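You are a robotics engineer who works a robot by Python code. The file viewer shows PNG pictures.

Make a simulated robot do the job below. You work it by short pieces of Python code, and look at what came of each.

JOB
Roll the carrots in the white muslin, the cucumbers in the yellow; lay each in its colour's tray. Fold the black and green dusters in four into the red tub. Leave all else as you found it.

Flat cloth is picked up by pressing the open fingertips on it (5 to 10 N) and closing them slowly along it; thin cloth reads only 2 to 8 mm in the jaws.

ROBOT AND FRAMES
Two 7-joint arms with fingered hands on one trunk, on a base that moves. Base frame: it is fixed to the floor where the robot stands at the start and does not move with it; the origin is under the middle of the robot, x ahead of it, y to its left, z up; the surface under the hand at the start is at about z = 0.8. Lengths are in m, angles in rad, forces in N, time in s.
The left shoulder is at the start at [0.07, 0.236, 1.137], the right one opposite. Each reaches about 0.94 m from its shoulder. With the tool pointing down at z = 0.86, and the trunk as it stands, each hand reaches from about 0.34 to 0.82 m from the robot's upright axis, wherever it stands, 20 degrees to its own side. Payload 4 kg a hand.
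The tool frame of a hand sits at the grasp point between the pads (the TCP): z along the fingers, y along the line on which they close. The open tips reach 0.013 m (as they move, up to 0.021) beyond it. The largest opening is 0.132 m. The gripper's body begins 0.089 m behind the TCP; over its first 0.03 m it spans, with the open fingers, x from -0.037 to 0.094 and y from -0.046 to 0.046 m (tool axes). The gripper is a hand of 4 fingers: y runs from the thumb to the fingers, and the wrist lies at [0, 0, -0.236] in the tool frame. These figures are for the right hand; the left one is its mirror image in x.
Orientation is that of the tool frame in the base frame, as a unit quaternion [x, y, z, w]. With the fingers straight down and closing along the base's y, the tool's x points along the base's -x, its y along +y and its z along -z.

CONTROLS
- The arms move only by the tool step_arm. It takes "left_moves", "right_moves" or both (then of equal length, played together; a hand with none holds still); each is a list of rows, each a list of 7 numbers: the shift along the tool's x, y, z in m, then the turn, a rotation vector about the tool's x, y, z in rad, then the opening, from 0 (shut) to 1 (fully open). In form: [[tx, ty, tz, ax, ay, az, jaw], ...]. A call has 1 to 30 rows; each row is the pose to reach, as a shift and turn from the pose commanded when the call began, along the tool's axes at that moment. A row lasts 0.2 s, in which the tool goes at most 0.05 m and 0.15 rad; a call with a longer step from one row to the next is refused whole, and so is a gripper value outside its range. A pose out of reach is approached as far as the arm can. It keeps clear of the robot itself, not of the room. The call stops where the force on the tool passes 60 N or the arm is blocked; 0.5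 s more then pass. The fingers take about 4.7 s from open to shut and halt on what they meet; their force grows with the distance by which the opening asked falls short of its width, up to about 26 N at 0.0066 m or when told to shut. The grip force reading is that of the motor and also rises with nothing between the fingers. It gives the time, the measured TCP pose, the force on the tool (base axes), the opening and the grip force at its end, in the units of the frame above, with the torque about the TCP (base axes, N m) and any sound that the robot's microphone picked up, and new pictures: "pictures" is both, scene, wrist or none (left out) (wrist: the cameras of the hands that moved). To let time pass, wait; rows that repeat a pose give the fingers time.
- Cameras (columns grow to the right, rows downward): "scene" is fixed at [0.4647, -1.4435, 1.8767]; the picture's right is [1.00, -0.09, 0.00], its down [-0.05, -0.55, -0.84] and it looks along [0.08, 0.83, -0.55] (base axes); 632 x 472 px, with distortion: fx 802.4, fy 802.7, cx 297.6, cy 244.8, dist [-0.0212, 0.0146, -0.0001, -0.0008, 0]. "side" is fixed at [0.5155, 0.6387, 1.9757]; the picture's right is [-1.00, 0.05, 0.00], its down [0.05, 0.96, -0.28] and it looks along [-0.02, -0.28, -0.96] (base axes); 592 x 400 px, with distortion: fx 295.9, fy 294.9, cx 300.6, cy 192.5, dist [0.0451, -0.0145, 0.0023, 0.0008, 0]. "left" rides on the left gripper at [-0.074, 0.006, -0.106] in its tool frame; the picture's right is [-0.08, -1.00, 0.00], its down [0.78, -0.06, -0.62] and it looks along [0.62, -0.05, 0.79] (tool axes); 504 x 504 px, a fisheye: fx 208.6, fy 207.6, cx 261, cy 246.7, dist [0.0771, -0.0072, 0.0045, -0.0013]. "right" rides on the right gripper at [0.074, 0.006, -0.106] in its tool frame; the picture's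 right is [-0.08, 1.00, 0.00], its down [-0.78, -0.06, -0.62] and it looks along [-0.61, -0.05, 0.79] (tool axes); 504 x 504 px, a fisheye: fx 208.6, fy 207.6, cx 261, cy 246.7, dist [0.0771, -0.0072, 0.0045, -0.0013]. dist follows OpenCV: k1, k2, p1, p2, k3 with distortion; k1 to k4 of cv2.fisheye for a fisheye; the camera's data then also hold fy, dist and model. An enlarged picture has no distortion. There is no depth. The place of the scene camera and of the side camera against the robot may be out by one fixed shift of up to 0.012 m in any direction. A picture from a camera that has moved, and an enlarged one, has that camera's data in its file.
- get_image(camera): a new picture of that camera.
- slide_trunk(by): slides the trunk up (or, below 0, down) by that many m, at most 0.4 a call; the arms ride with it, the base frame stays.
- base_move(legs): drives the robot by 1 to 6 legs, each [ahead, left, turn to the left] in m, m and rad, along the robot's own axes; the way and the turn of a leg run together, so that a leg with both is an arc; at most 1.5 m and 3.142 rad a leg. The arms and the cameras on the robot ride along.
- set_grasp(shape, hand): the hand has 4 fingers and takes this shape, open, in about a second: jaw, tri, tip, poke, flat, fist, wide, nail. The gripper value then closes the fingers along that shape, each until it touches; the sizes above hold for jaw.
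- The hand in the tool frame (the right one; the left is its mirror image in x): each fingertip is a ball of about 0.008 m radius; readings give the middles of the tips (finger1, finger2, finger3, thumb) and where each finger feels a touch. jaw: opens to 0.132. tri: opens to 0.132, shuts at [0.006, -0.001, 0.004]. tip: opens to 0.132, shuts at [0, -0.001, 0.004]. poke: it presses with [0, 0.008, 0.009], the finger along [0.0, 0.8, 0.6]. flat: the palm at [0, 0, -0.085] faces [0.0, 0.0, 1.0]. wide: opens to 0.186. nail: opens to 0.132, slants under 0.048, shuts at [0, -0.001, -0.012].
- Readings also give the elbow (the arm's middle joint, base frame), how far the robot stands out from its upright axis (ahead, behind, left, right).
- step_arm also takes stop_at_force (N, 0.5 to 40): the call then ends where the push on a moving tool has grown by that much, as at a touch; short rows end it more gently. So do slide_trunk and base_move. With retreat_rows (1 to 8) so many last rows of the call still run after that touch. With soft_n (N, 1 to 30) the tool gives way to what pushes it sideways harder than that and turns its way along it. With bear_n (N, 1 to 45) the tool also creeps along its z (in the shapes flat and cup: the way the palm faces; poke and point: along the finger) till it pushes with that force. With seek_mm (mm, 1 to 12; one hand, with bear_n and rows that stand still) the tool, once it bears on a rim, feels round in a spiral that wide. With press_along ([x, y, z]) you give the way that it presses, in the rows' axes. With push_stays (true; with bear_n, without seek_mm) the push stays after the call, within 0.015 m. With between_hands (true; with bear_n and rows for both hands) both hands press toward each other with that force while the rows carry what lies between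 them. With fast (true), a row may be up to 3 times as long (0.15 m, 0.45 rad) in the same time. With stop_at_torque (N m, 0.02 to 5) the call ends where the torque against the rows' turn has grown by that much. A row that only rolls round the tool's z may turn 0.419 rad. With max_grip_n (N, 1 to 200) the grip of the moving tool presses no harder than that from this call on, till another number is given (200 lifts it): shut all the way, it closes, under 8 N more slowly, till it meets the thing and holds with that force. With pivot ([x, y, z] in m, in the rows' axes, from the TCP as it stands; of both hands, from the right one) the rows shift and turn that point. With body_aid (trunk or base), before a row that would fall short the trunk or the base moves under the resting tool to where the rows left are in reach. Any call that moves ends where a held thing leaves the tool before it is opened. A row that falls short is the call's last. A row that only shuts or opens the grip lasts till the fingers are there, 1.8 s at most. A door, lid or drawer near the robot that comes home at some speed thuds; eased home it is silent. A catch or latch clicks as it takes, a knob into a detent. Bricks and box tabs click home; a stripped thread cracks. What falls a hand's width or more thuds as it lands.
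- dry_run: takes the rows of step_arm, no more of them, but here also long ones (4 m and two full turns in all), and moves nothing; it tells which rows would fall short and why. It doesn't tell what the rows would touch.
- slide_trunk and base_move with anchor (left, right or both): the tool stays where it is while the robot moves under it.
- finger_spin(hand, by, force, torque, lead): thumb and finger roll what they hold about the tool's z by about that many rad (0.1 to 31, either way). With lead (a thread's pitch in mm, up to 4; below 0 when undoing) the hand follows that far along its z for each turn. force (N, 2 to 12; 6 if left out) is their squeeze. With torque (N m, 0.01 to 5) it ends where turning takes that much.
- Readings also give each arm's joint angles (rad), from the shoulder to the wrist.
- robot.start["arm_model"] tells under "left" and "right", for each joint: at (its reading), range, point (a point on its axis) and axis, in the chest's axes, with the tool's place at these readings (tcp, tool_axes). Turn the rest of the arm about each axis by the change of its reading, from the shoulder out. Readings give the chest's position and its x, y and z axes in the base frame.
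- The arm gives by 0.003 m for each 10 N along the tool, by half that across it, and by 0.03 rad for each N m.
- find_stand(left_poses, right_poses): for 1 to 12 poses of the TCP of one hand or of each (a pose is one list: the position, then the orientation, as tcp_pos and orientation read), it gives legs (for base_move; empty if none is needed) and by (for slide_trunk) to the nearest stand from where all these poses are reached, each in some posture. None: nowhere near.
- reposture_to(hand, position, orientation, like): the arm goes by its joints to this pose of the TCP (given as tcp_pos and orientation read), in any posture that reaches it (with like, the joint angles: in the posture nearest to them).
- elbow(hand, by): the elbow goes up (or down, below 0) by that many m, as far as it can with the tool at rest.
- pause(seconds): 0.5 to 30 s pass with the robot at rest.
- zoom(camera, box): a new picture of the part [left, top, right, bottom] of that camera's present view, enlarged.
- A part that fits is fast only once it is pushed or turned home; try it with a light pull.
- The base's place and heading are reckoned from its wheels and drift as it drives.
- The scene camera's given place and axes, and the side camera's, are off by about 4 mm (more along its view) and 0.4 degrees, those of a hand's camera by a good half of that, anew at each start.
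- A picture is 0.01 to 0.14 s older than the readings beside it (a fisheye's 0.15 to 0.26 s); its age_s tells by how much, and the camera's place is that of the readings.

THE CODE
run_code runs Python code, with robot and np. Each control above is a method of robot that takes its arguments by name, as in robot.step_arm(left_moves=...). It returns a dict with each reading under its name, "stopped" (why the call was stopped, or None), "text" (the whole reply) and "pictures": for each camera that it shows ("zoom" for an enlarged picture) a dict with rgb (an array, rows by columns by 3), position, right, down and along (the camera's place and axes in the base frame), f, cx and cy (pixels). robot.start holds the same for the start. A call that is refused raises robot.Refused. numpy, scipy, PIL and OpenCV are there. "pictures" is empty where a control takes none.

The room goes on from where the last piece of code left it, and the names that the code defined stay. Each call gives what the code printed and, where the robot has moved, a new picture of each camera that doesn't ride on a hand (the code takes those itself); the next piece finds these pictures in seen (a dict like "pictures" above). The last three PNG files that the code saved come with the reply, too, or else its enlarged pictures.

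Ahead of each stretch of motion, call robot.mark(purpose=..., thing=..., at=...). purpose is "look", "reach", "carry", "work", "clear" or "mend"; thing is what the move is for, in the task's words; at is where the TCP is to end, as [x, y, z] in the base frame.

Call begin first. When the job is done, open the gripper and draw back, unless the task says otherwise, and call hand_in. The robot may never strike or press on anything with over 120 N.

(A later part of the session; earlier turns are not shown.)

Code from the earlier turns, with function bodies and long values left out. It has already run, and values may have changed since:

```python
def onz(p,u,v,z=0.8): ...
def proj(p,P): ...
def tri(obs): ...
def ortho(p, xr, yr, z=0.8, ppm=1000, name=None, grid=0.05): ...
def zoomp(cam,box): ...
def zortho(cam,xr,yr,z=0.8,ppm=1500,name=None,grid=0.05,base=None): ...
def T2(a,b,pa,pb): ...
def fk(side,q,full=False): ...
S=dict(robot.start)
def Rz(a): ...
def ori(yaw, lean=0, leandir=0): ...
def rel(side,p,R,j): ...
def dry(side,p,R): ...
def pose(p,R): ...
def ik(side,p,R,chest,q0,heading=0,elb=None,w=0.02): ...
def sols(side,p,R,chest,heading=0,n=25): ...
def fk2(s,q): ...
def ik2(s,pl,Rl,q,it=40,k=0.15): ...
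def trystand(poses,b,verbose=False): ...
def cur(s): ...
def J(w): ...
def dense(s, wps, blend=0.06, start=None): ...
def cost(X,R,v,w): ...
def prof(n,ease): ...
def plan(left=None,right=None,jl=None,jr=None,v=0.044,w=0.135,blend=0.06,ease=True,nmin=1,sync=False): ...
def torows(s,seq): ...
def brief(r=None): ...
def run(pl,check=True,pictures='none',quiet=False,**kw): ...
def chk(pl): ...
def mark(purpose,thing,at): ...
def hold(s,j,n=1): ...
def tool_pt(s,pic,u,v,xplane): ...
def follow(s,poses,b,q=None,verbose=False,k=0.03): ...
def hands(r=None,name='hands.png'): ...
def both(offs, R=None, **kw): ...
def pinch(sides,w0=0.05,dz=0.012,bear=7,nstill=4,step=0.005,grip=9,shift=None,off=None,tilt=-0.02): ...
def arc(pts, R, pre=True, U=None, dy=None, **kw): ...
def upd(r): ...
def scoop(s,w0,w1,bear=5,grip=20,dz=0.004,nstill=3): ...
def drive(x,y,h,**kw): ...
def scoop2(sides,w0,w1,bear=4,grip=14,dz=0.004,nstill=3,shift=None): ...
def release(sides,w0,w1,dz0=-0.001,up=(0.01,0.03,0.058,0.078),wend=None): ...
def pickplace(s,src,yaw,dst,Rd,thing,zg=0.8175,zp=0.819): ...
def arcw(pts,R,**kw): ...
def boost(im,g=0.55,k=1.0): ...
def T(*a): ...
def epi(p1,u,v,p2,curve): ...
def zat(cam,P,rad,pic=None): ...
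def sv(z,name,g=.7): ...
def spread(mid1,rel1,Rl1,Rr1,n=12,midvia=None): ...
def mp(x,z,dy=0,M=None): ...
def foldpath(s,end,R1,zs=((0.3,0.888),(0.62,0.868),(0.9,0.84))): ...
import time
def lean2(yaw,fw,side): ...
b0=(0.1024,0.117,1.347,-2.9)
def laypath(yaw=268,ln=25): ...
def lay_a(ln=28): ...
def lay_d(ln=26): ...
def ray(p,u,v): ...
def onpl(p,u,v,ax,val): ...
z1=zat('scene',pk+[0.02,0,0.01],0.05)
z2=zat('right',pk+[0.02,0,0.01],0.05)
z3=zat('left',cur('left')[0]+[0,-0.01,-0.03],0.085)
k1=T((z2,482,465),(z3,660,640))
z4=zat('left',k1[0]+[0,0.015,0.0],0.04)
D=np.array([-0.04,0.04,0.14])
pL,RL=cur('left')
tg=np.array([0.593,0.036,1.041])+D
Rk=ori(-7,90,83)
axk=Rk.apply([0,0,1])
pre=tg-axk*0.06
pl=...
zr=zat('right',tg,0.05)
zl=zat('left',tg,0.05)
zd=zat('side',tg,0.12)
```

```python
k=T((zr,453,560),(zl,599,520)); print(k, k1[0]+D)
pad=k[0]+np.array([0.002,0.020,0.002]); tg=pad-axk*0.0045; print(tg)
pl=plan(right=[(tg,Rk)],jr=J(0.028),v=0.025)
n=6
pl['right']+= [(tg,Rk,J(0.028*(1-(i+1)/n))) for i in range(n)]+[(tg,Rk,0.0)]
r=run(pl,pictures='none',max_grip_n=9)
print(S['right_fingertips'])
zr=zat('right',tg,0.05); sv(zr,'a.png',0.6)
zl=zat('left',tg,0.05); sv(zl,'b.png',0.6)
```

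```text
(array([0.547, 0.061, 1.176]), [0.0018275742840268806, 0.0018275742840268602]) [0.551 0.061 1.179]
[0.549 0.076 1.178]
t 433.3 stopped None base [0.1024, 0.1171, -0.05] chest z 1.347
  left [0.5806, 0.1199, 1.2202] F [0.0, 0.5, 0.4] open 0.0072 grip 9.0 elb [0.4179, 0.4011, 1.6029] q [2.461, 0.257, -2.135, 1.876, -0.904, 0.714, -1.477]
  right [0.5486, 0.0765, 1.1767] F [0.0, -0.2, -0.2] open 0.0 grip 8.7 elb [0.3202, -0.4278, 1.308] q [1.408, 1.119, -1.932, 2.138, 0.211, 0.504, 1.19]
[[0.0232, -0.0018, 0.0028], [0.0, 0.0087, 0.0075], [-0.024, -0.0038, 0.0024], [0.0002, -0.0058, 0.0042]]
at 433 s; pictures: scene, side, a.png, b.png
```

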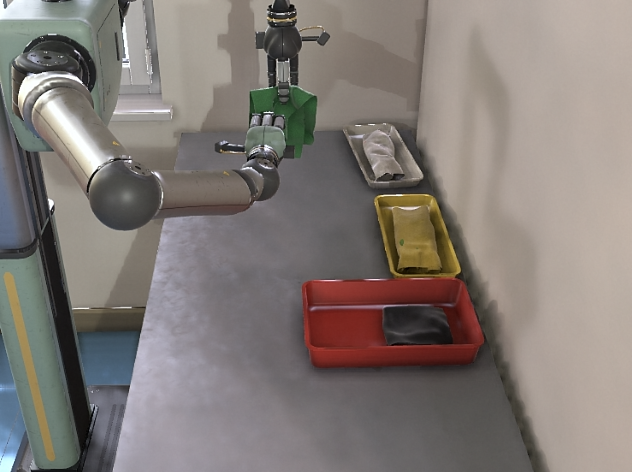

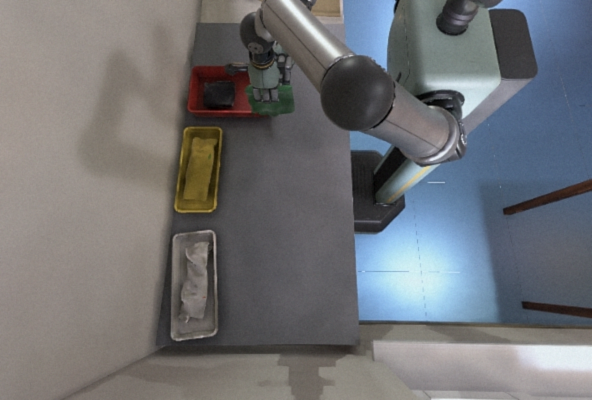

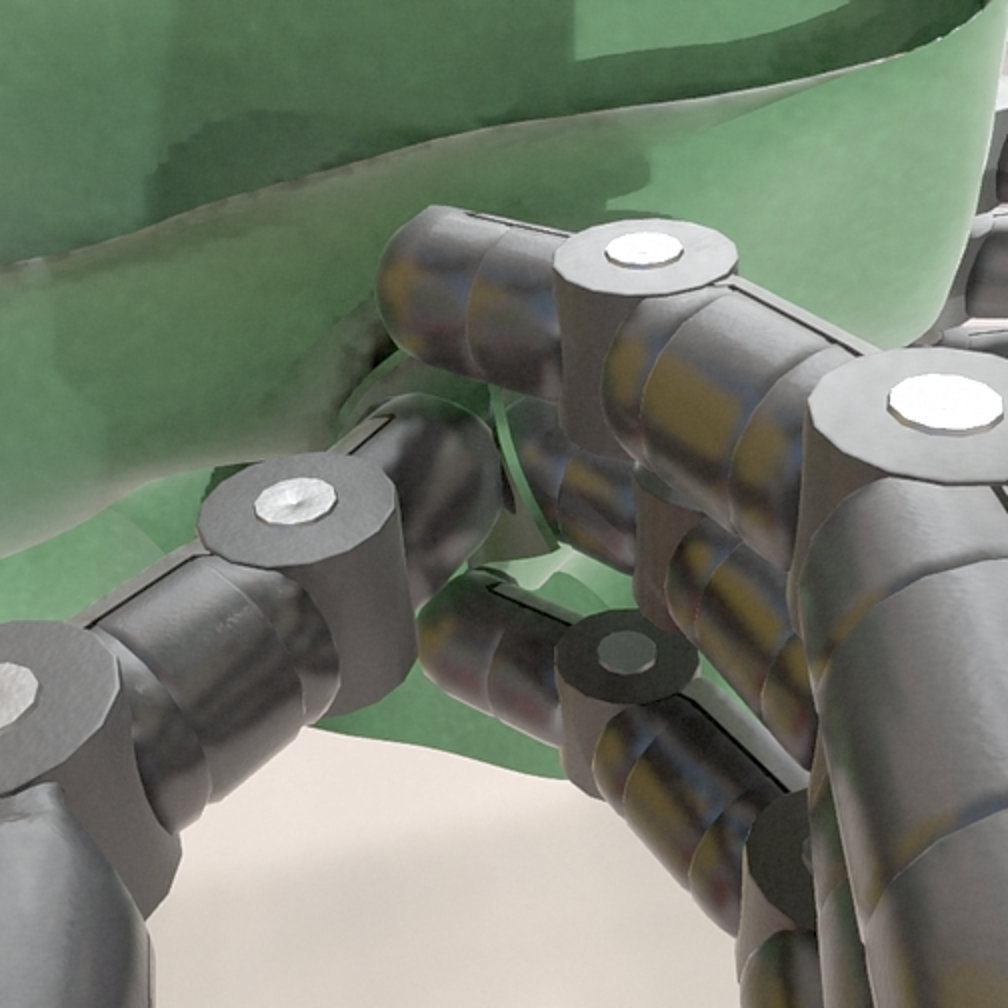

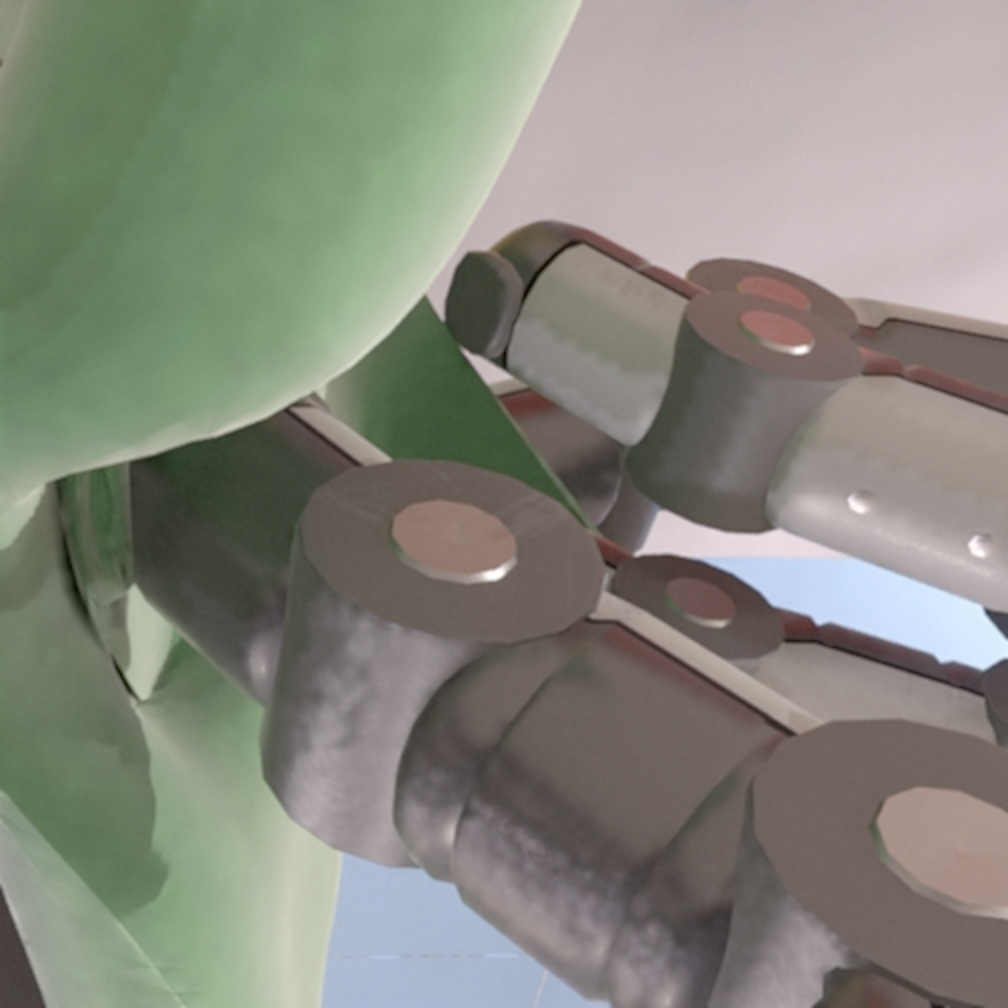

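```python
pL,RL=cur('left'); pR,RR=cur('right')
n=5
L_=[(pL+[0,0.013*(k+1)/n,0],RL,J(0.0072+0.027*(k+1)/n)) for k in range(n)]+[(pL+[0,0.018,0.02],RL,J(0.038)),(pL+[0,0.035,0.045],RL,J(0.042))]
R_=[(pR,RR,0.0)]*5+[(pR+[0,-0.005,0],RR,0.0),(pR+[0,-0.012,0],RR,0.0)]
endL=np.array([0.54,0.31,1.06]); endR=np.array([0.53,0.08,1.20])
Lw=[((0.57,0.24,1.25),ori(25,15,-93)),(endL,ori(87,45,-93))]
Rw=[((0.54,0.05,1.185),ori(20,60,85)),(endR,ori(87,8,87))]
S_save=dict(S)
S['right_tcp_pos']=list(R_[-1][0]); S['left_tcp_pos']=list(L_[-1][0]); p2=plan(left=Lw,right=Rw,jl=J(0.04),jr=0.0); S.update(S_save)
pl={'left':L_+p2['left'],'right':R_+p2['right']}; print(len(pl['left']))
print(follow('left',[(p,R) for p,R,j in pl['left'][6::3]]+[pl['left'][-1][:2]],b0), follow('right',[(p,R) for p,R,j in pl['right'][6::3]]+[pl['right'][-1][:2]],b0))
def segd(a,b):
    (p,R,_),(q,Q,_)=a,b
    A=np.array([p-R.apply([0,0,1])*t for t in np.linspace(0,0.24,9)]);B=np.array([q-Q.apply([0,0,1])*t for t in np.linspace(0,0.24,9)])
    return np.linalg.norm(A[:,None]-B[None],axis=2).min()
print([round(segd(a,b),3) for a,b in zip(pl['left'],pl['right'])])
mark('mend','green duster',endR)
r=run(pl,pictures='none')
time.sleep(2.0)
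pc=cur('right')[0]+[0,0,-0.19]
zc=zat('scene',pc,0.22); sv(zc,'a.png')
zd=zat('side',pc,0.2); sv(zd,'b.png')
zl=zat('left',pc+[0,0,-0.04],0.2); sv(zl,'c.png',0.6)
```

```text
25
(np.float64(0.36971600444060626), np.float64(0.6761396232907771)) (np.float64(0.2911756480981609), np.float64(-0.23185956644786077))
[np.float64(0.071), np.float64(0.073), np.float64(0.074), np.float64(0.076), np.float64(0.078), np.float64(0.097), np.float64(0.13), np.float64(0.137), np.float64(0.149), np.float64(0.163), np.float64(0.176), np.float64(0.186), np.float64(0.192), np.float64(0.196), np.float64(0.2), np.float64(0.203), np.float64(0.208), np.float64(0.213), np.float64(0.219), np.float64(0.228), np.float64(0.236), np.float64(0.246), np.float64(0.257), np.float64(0.265), np.float64(0.269)]
t 439.5 stopped None base [0.1024, 0.1171, -0.05] chest z 1.347
  left [0.5388, 0.31, 1.0594] F [0.3, 0.9, 0.5] open 0.0391 grip 0.1 elb [0.3029, 0.6792, 1.363] q [1.895, 1.358, -2.131, 2.105, -0.763, 0.508, -0.717]
  right [0.5295, 0.0813, 1.2002] F [-0.1, -0.1, -0.4] open 0.0 grip 9.1 elb [0.398, -0.2262, 1.581] q [2.377, 0.356, -1.981, 2.056, -0.955, 0.583, 0.209]
at 443 s; pictures: scene, side, a.png, b.png, c.png
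```

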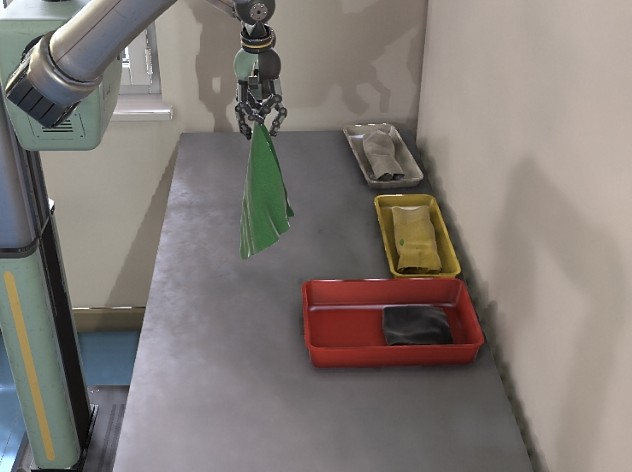

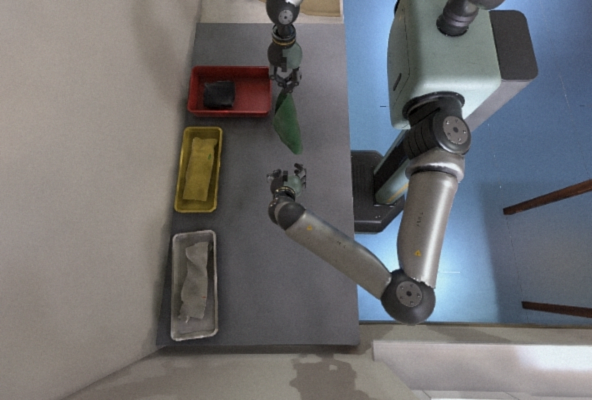

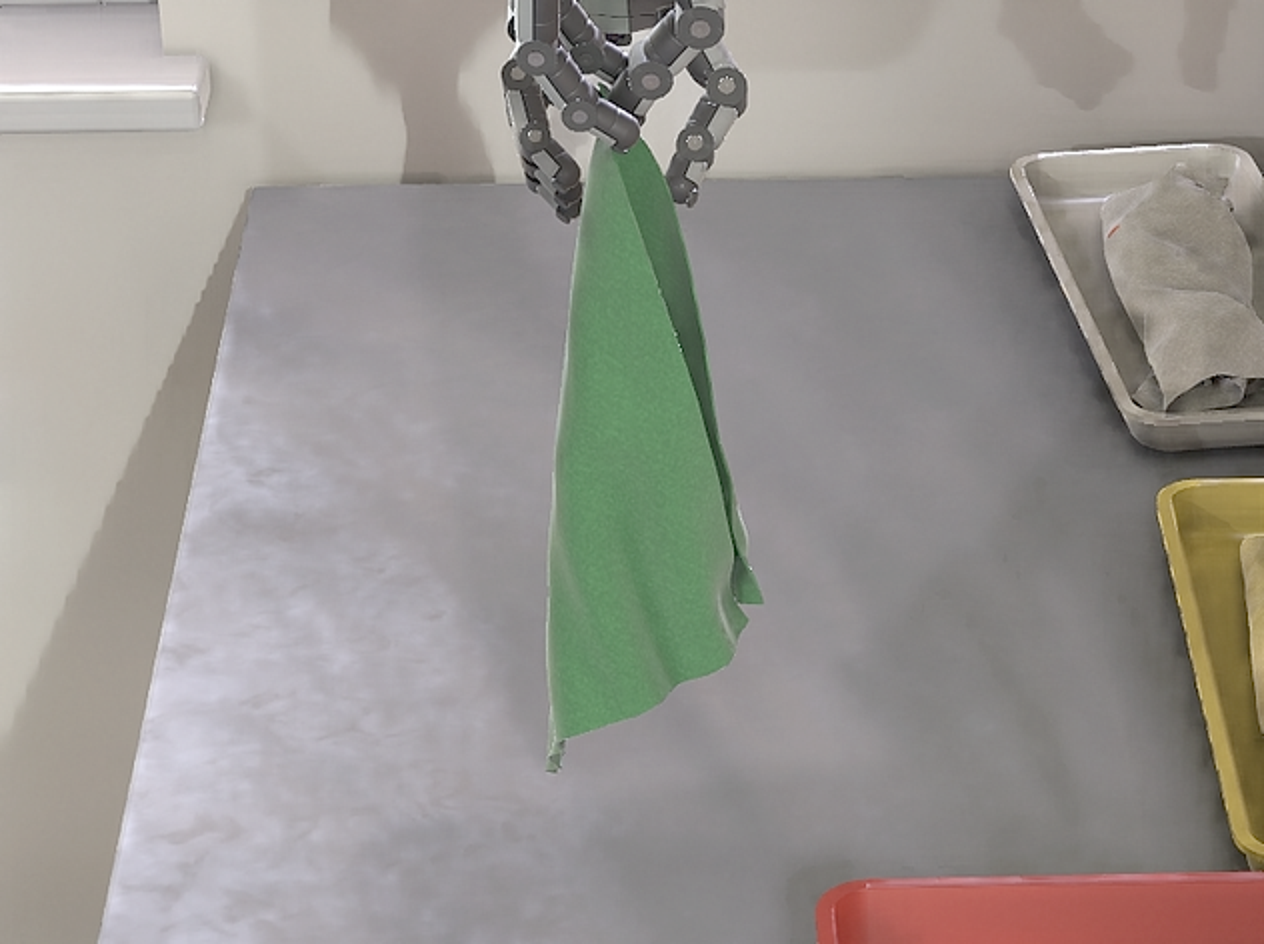

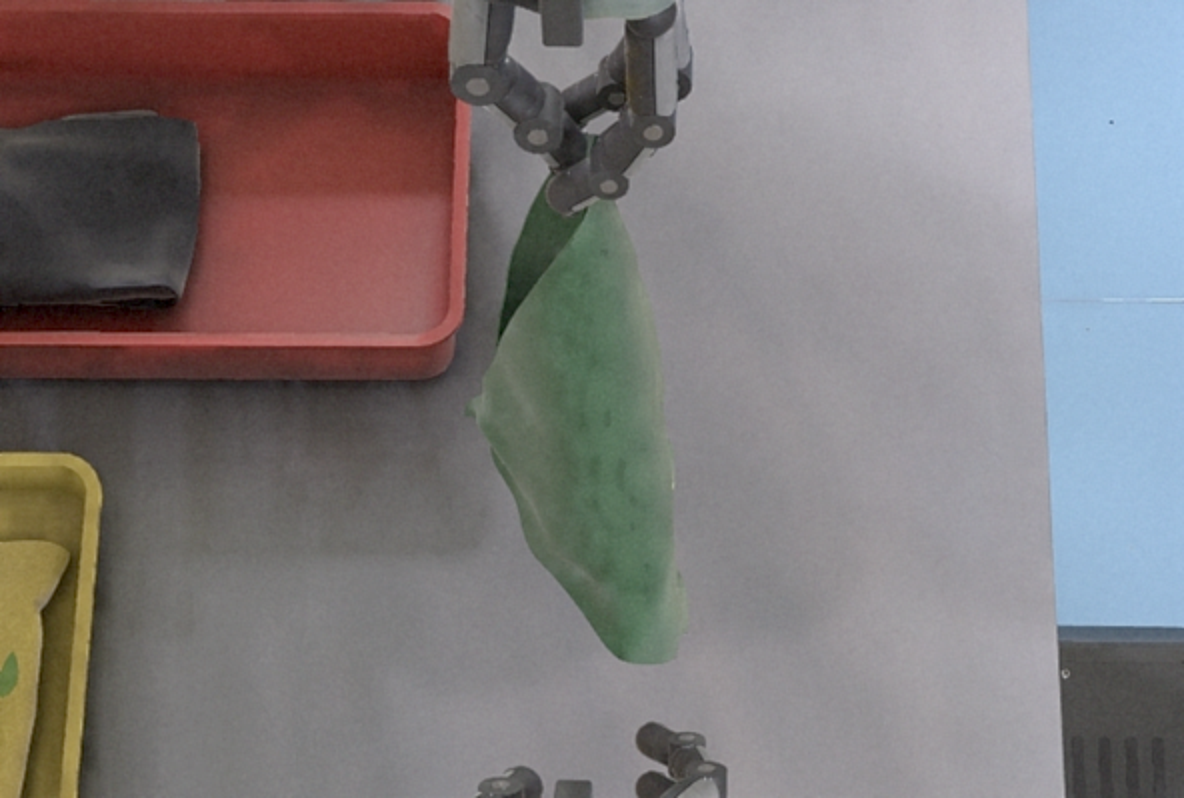

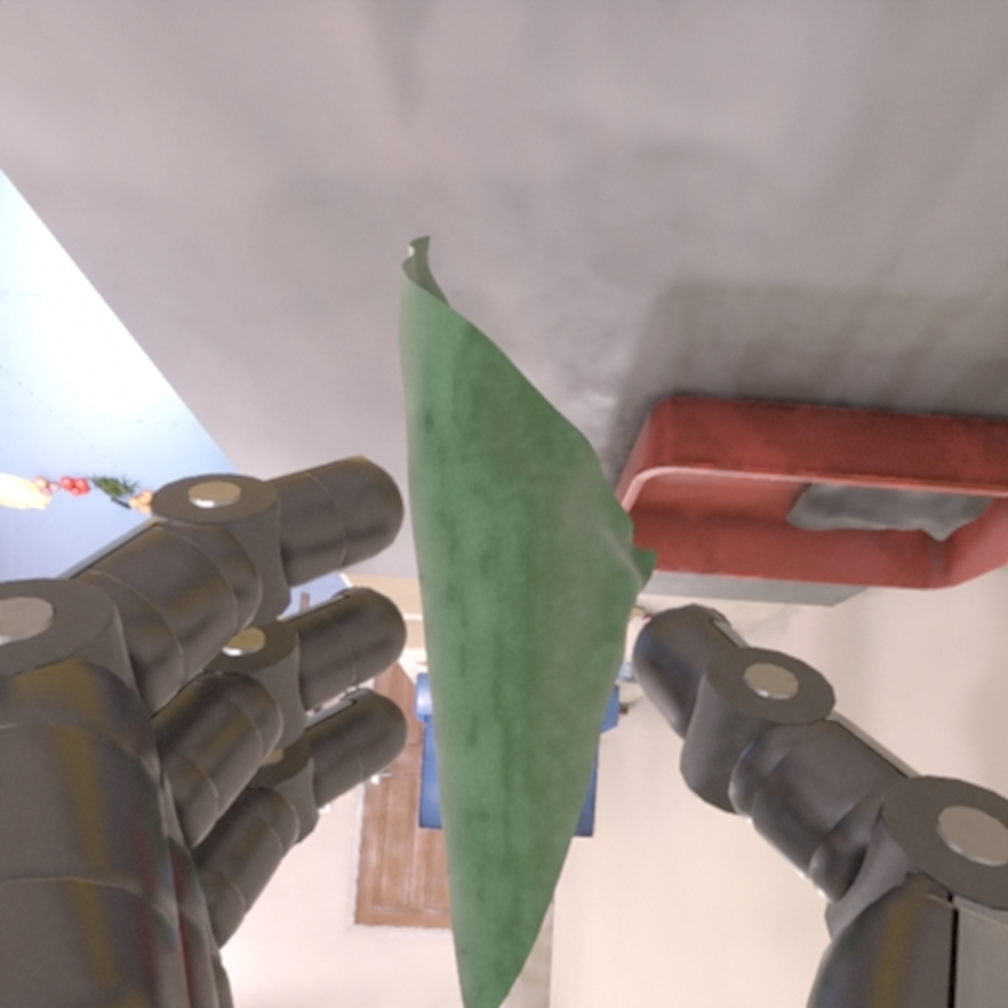

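```python
cA=T((zc,763,603),(zd,466,413)); print(cA, T((zc,763,603),(zl,655,550)), 'bottom',T((zc,552,771),(zl,428,238)))
pk=cA[0]
z1=zat('scene',pk,0.05); sv(z1,'a.png',0.7)
z2=zat('right',pk,0.07); sv(z2,'b.png',0.7)
z3=zat('left',pk,0.06); sv(z3,'c.png',0.6)
```

```text
(array([0.591, 0.053, 0.955]), [0.005367589407124721, 0.005367589407124702]) (array([0.596, 0.063, 0.951]), [0.009035136325080968, 0.009035136325080734]) bottom (array([0.484, 0.115, 0.824]), [0.0012876747383267866, 0.001287674738326743])
at 444 s; pictures: a.png, b.png, c.png
```

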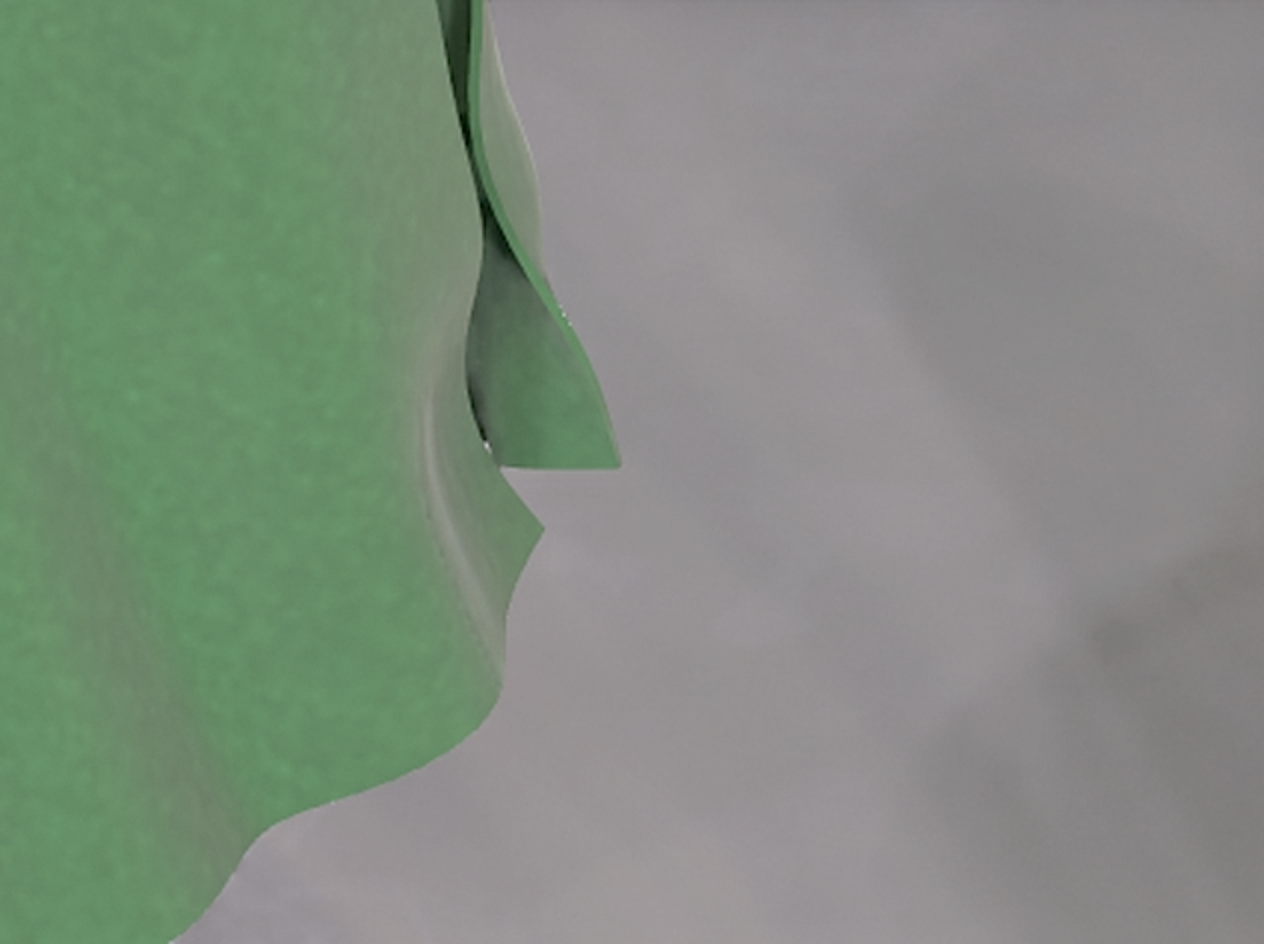

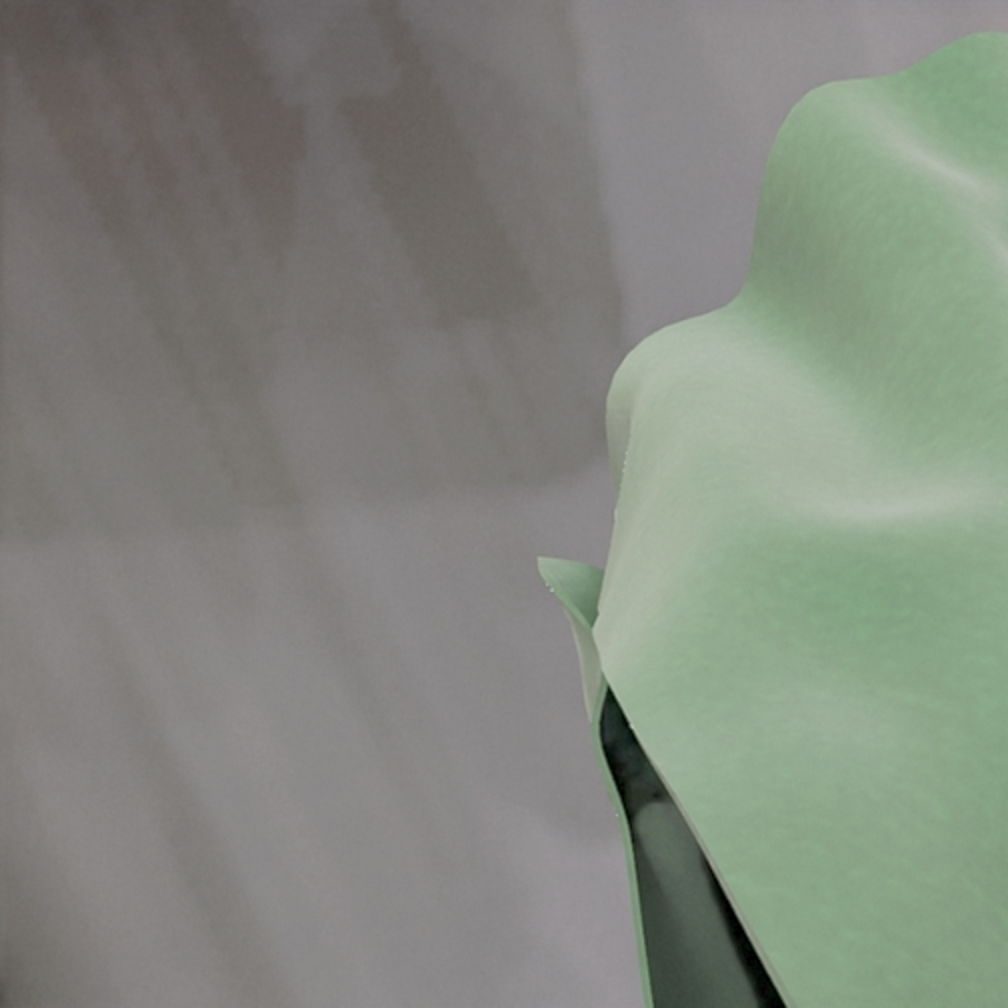

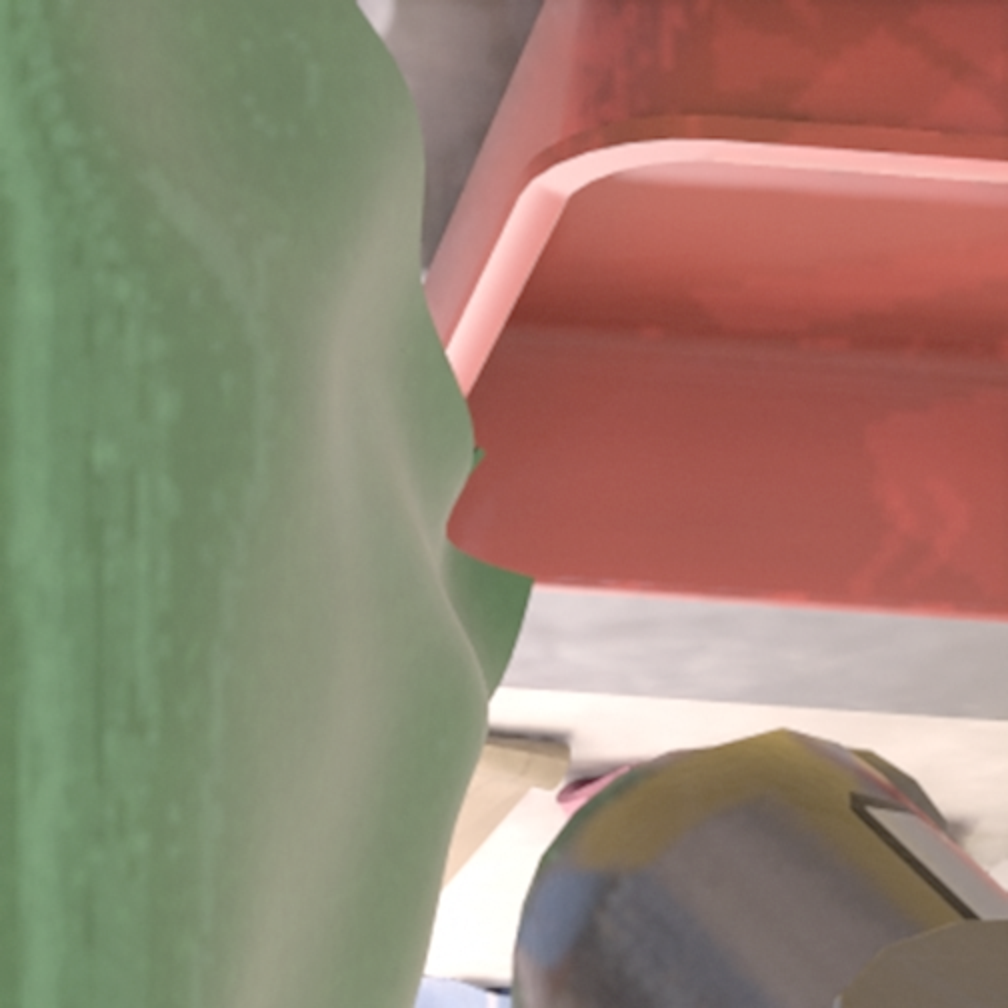

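```python
print('A',T((z1,621,466),(z2,539,557)),T((z2,539,557),(z3,533,577)),'B',T((z1,544,528),(z3,484,450)))
endR=np.array([0.53,0.07,1.21]); endL=np.array([0.56,0.27,1.0])
pl=plan(left=[(endL,ori(77,68,-103))],right=[(endR,ori(187,4,87))],jl=J(0.026),jr=0.0,w=0.125)
print(len(pl['left']))
mark('mend','green duster',endL)
r=run(pl,pictures='none')
time.sleep(2.2)
pc=cur('right')[0]+[0.015,0.06,-0.22]
zl=zat('left',pc,0.10); sv(zl,'a.png',0.6)
zd=zat('side',pc,0.12); sv(zd,'b.png')
zr=zat('right',pc,0.10); sv(zr,'c.png',0.6)
```

```text
A (array([0.591, 0.047, 0.961]), [0.0015865288907831751, 0.0015865288907830296]) (array([0.595, 0.048, 0.958]), [0.002055989996643264, 0.0020559899966430487]) B (array([0.585, 0.06 , 0.946]), [0.003462731822039789, 0.0034627318220398786])
16
t 447.4 stopped None base [0.1024, 0.1171, -0.05] chest z 1.3468
  left [0.5604, 0.2699, 1.0001] F [0.4, 0.6, 0.0] open 0.026 grip 0.1 elb [0.376, 0.6411, 1.312] q [1.459, 1.115, -2.075, 1.705, -0.335, 0.935, -0.876]
  right [0.5306, 0.0699, 1.2097] F [-0.3, -0.2, -0.5] open 0.0 grip 8.9 elb [0.3609, -0.19, 1.625] q [2.566, 0.248, -2.182, 2.042, -0.759, 0.703, -1.496]
at 451 s; pictures: scene, side, a.png, b.png, c.png
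```

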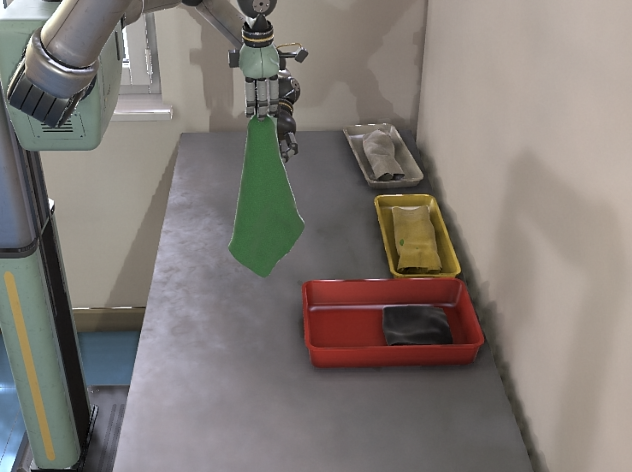

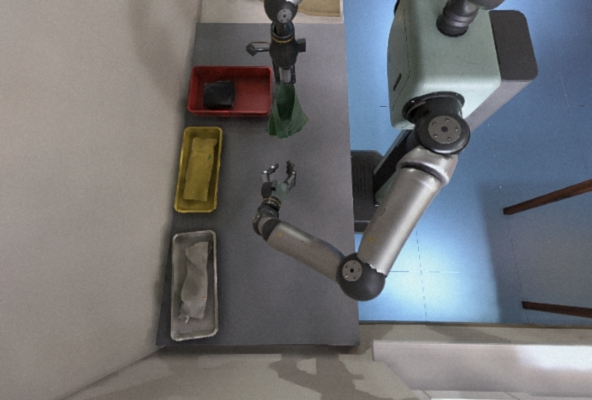

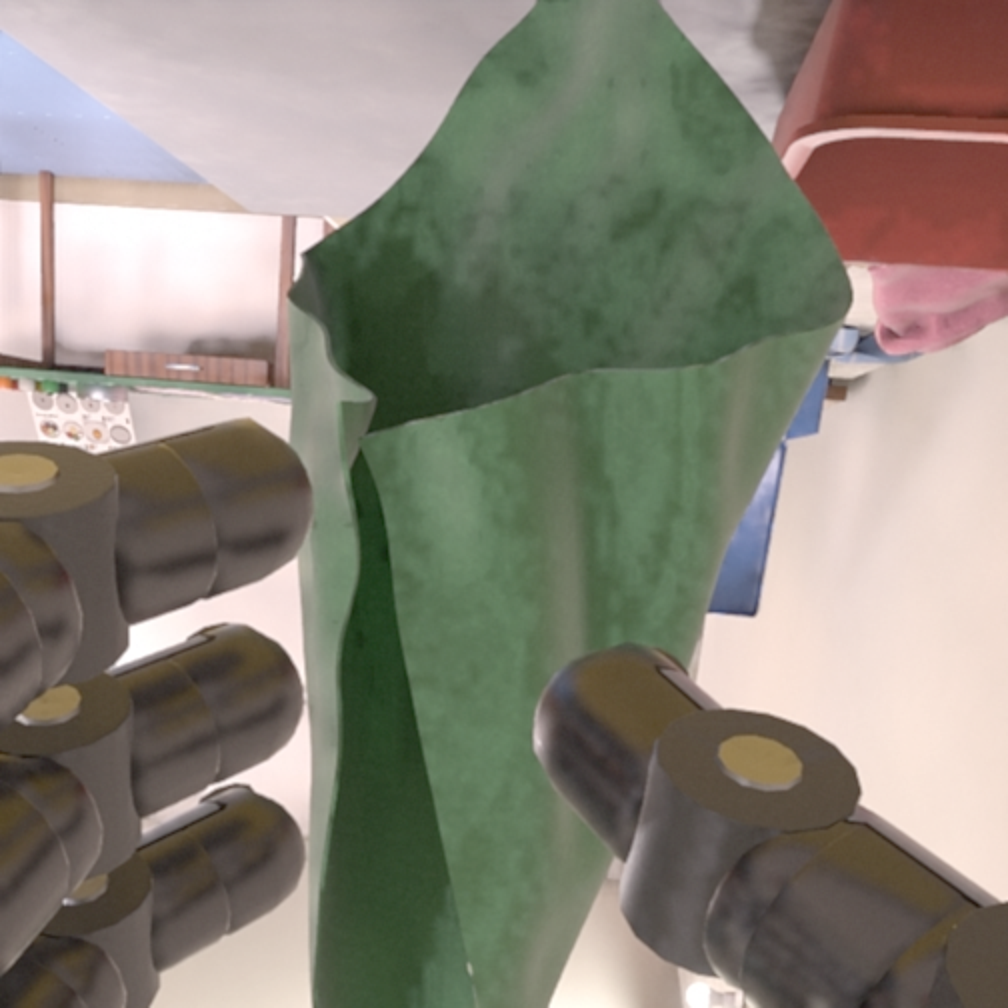

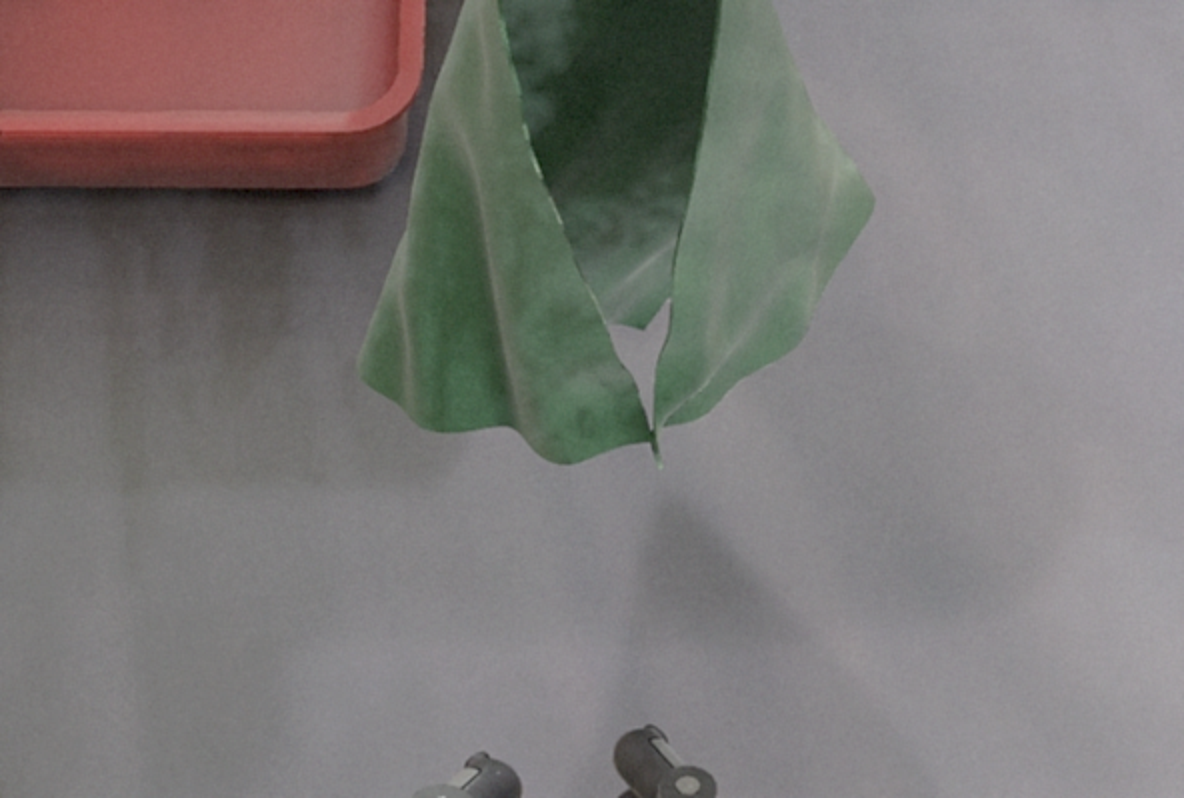

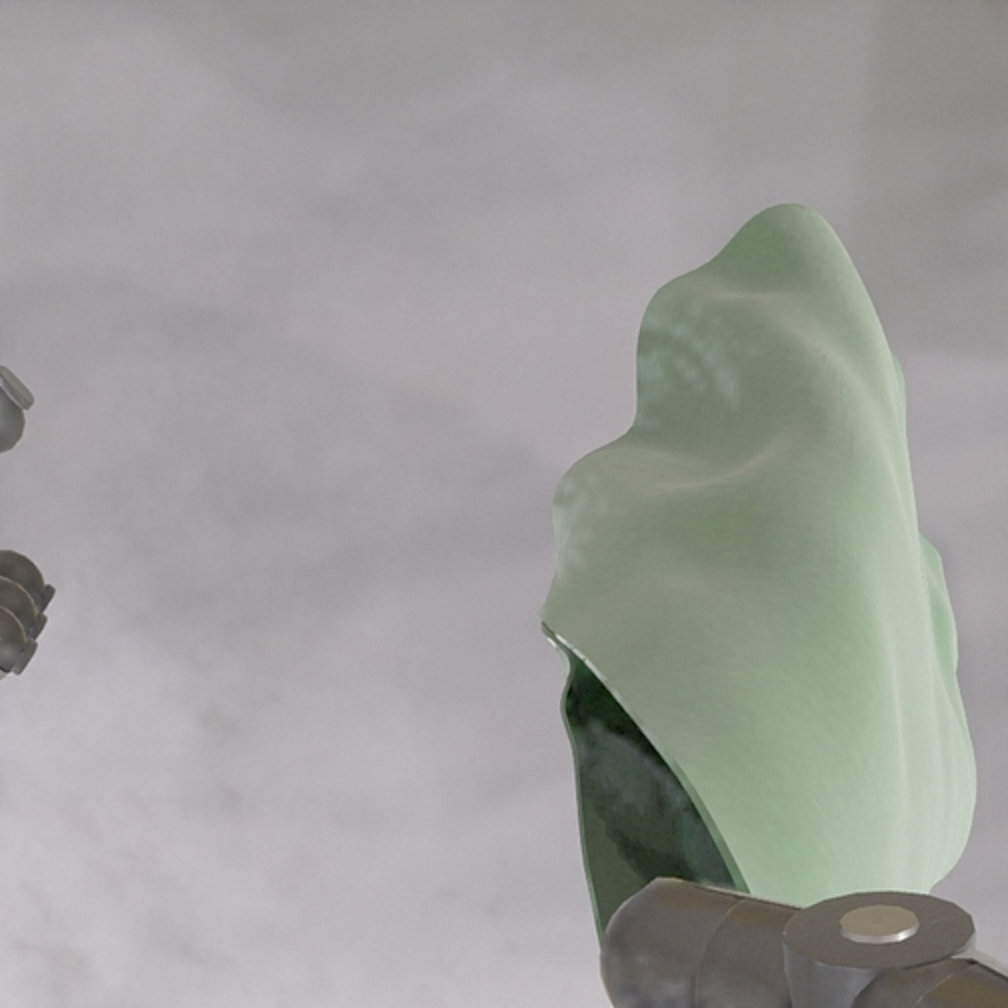

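```python
print('A',T((zl,343,402),(zd,660,468)),T((zl,374,400),(zd,660,468)))
pk=T((zl,360,402),(zd,660,468))[0]
z1=zat('left',pk+[0,-0.01,0.03],0.06); sv(z1,'a.png',0.6)
z2=zat('side',pk+[0,-0.01,0.03],0.07); sv(z2,'b.png',0.7)
z3=zat('right',pk+[0,-0.01,0.03],0.04); sv(z3,'c.png',0.6)
```

```text
A (array([0.521, 0.139, 0.962]), [0.0076594162778458345, 0.007659416277845777]) (array([0.524, 0.137, 0.96 ]), [0.004499493472066625, 0.004499493472066596])
at 451 s; pictures: a.png, b.png, c.png
```

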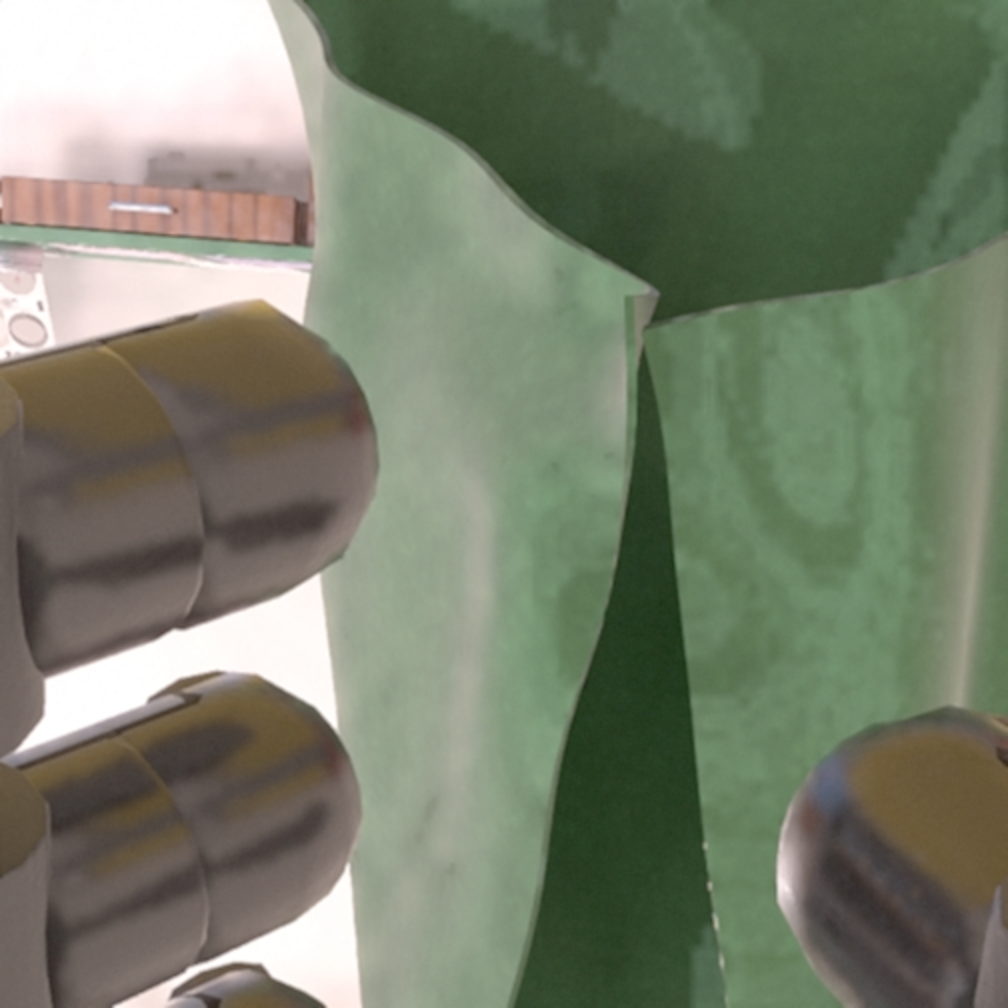

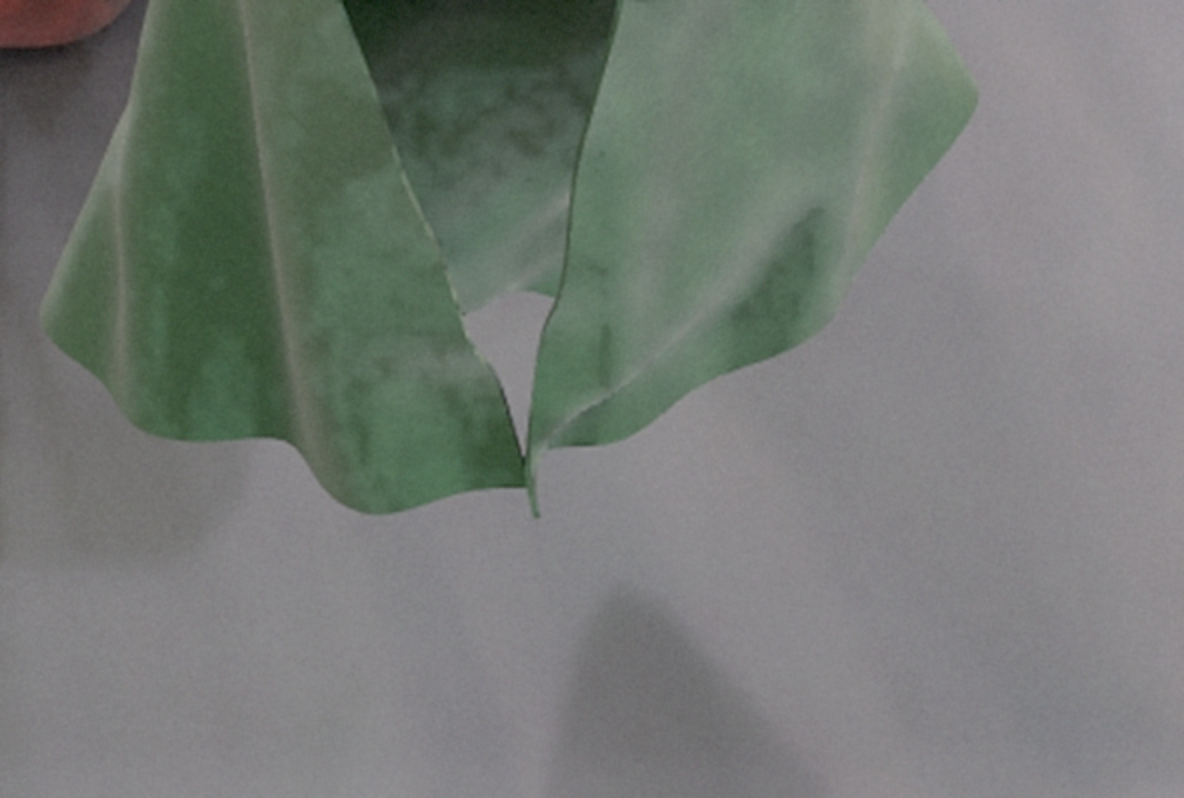

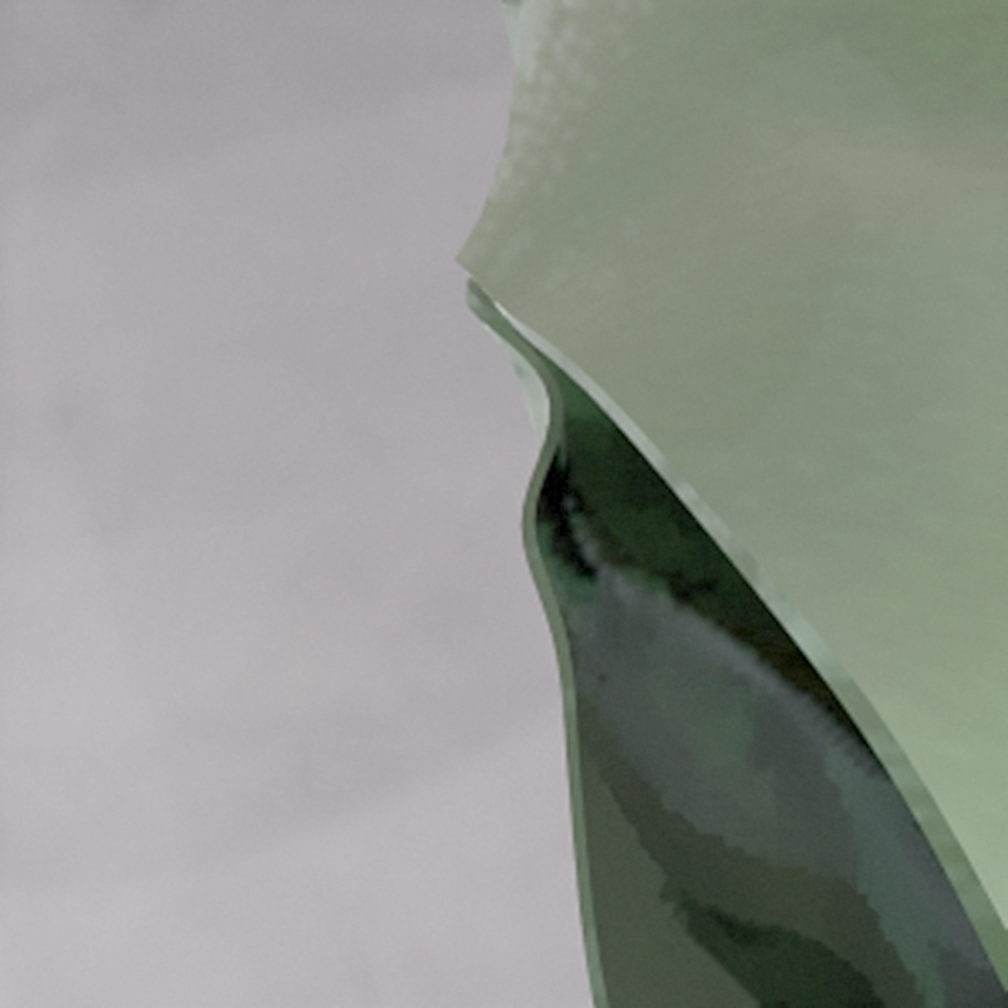

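```python
upd(robot.pause(seconds=4))
z1=zat('left',pk+[0,-0.01,0.03],0.06); 
z2=zat('side',pk+[0,-0.01,0.03],0.07); 
z3=zat('right',pk+[0,-0.01,0.03],0.04); 
z1b=zat('left',pk+[0,-0.01,0.03],0.06)
sv(z1,'a.png',0.6);sv(z2,'b.png',0.7);sv(z1b,'c.png',0.6)
```

```text
at 455 s; pictures: scene, side, a.png, b.png, c.png
```

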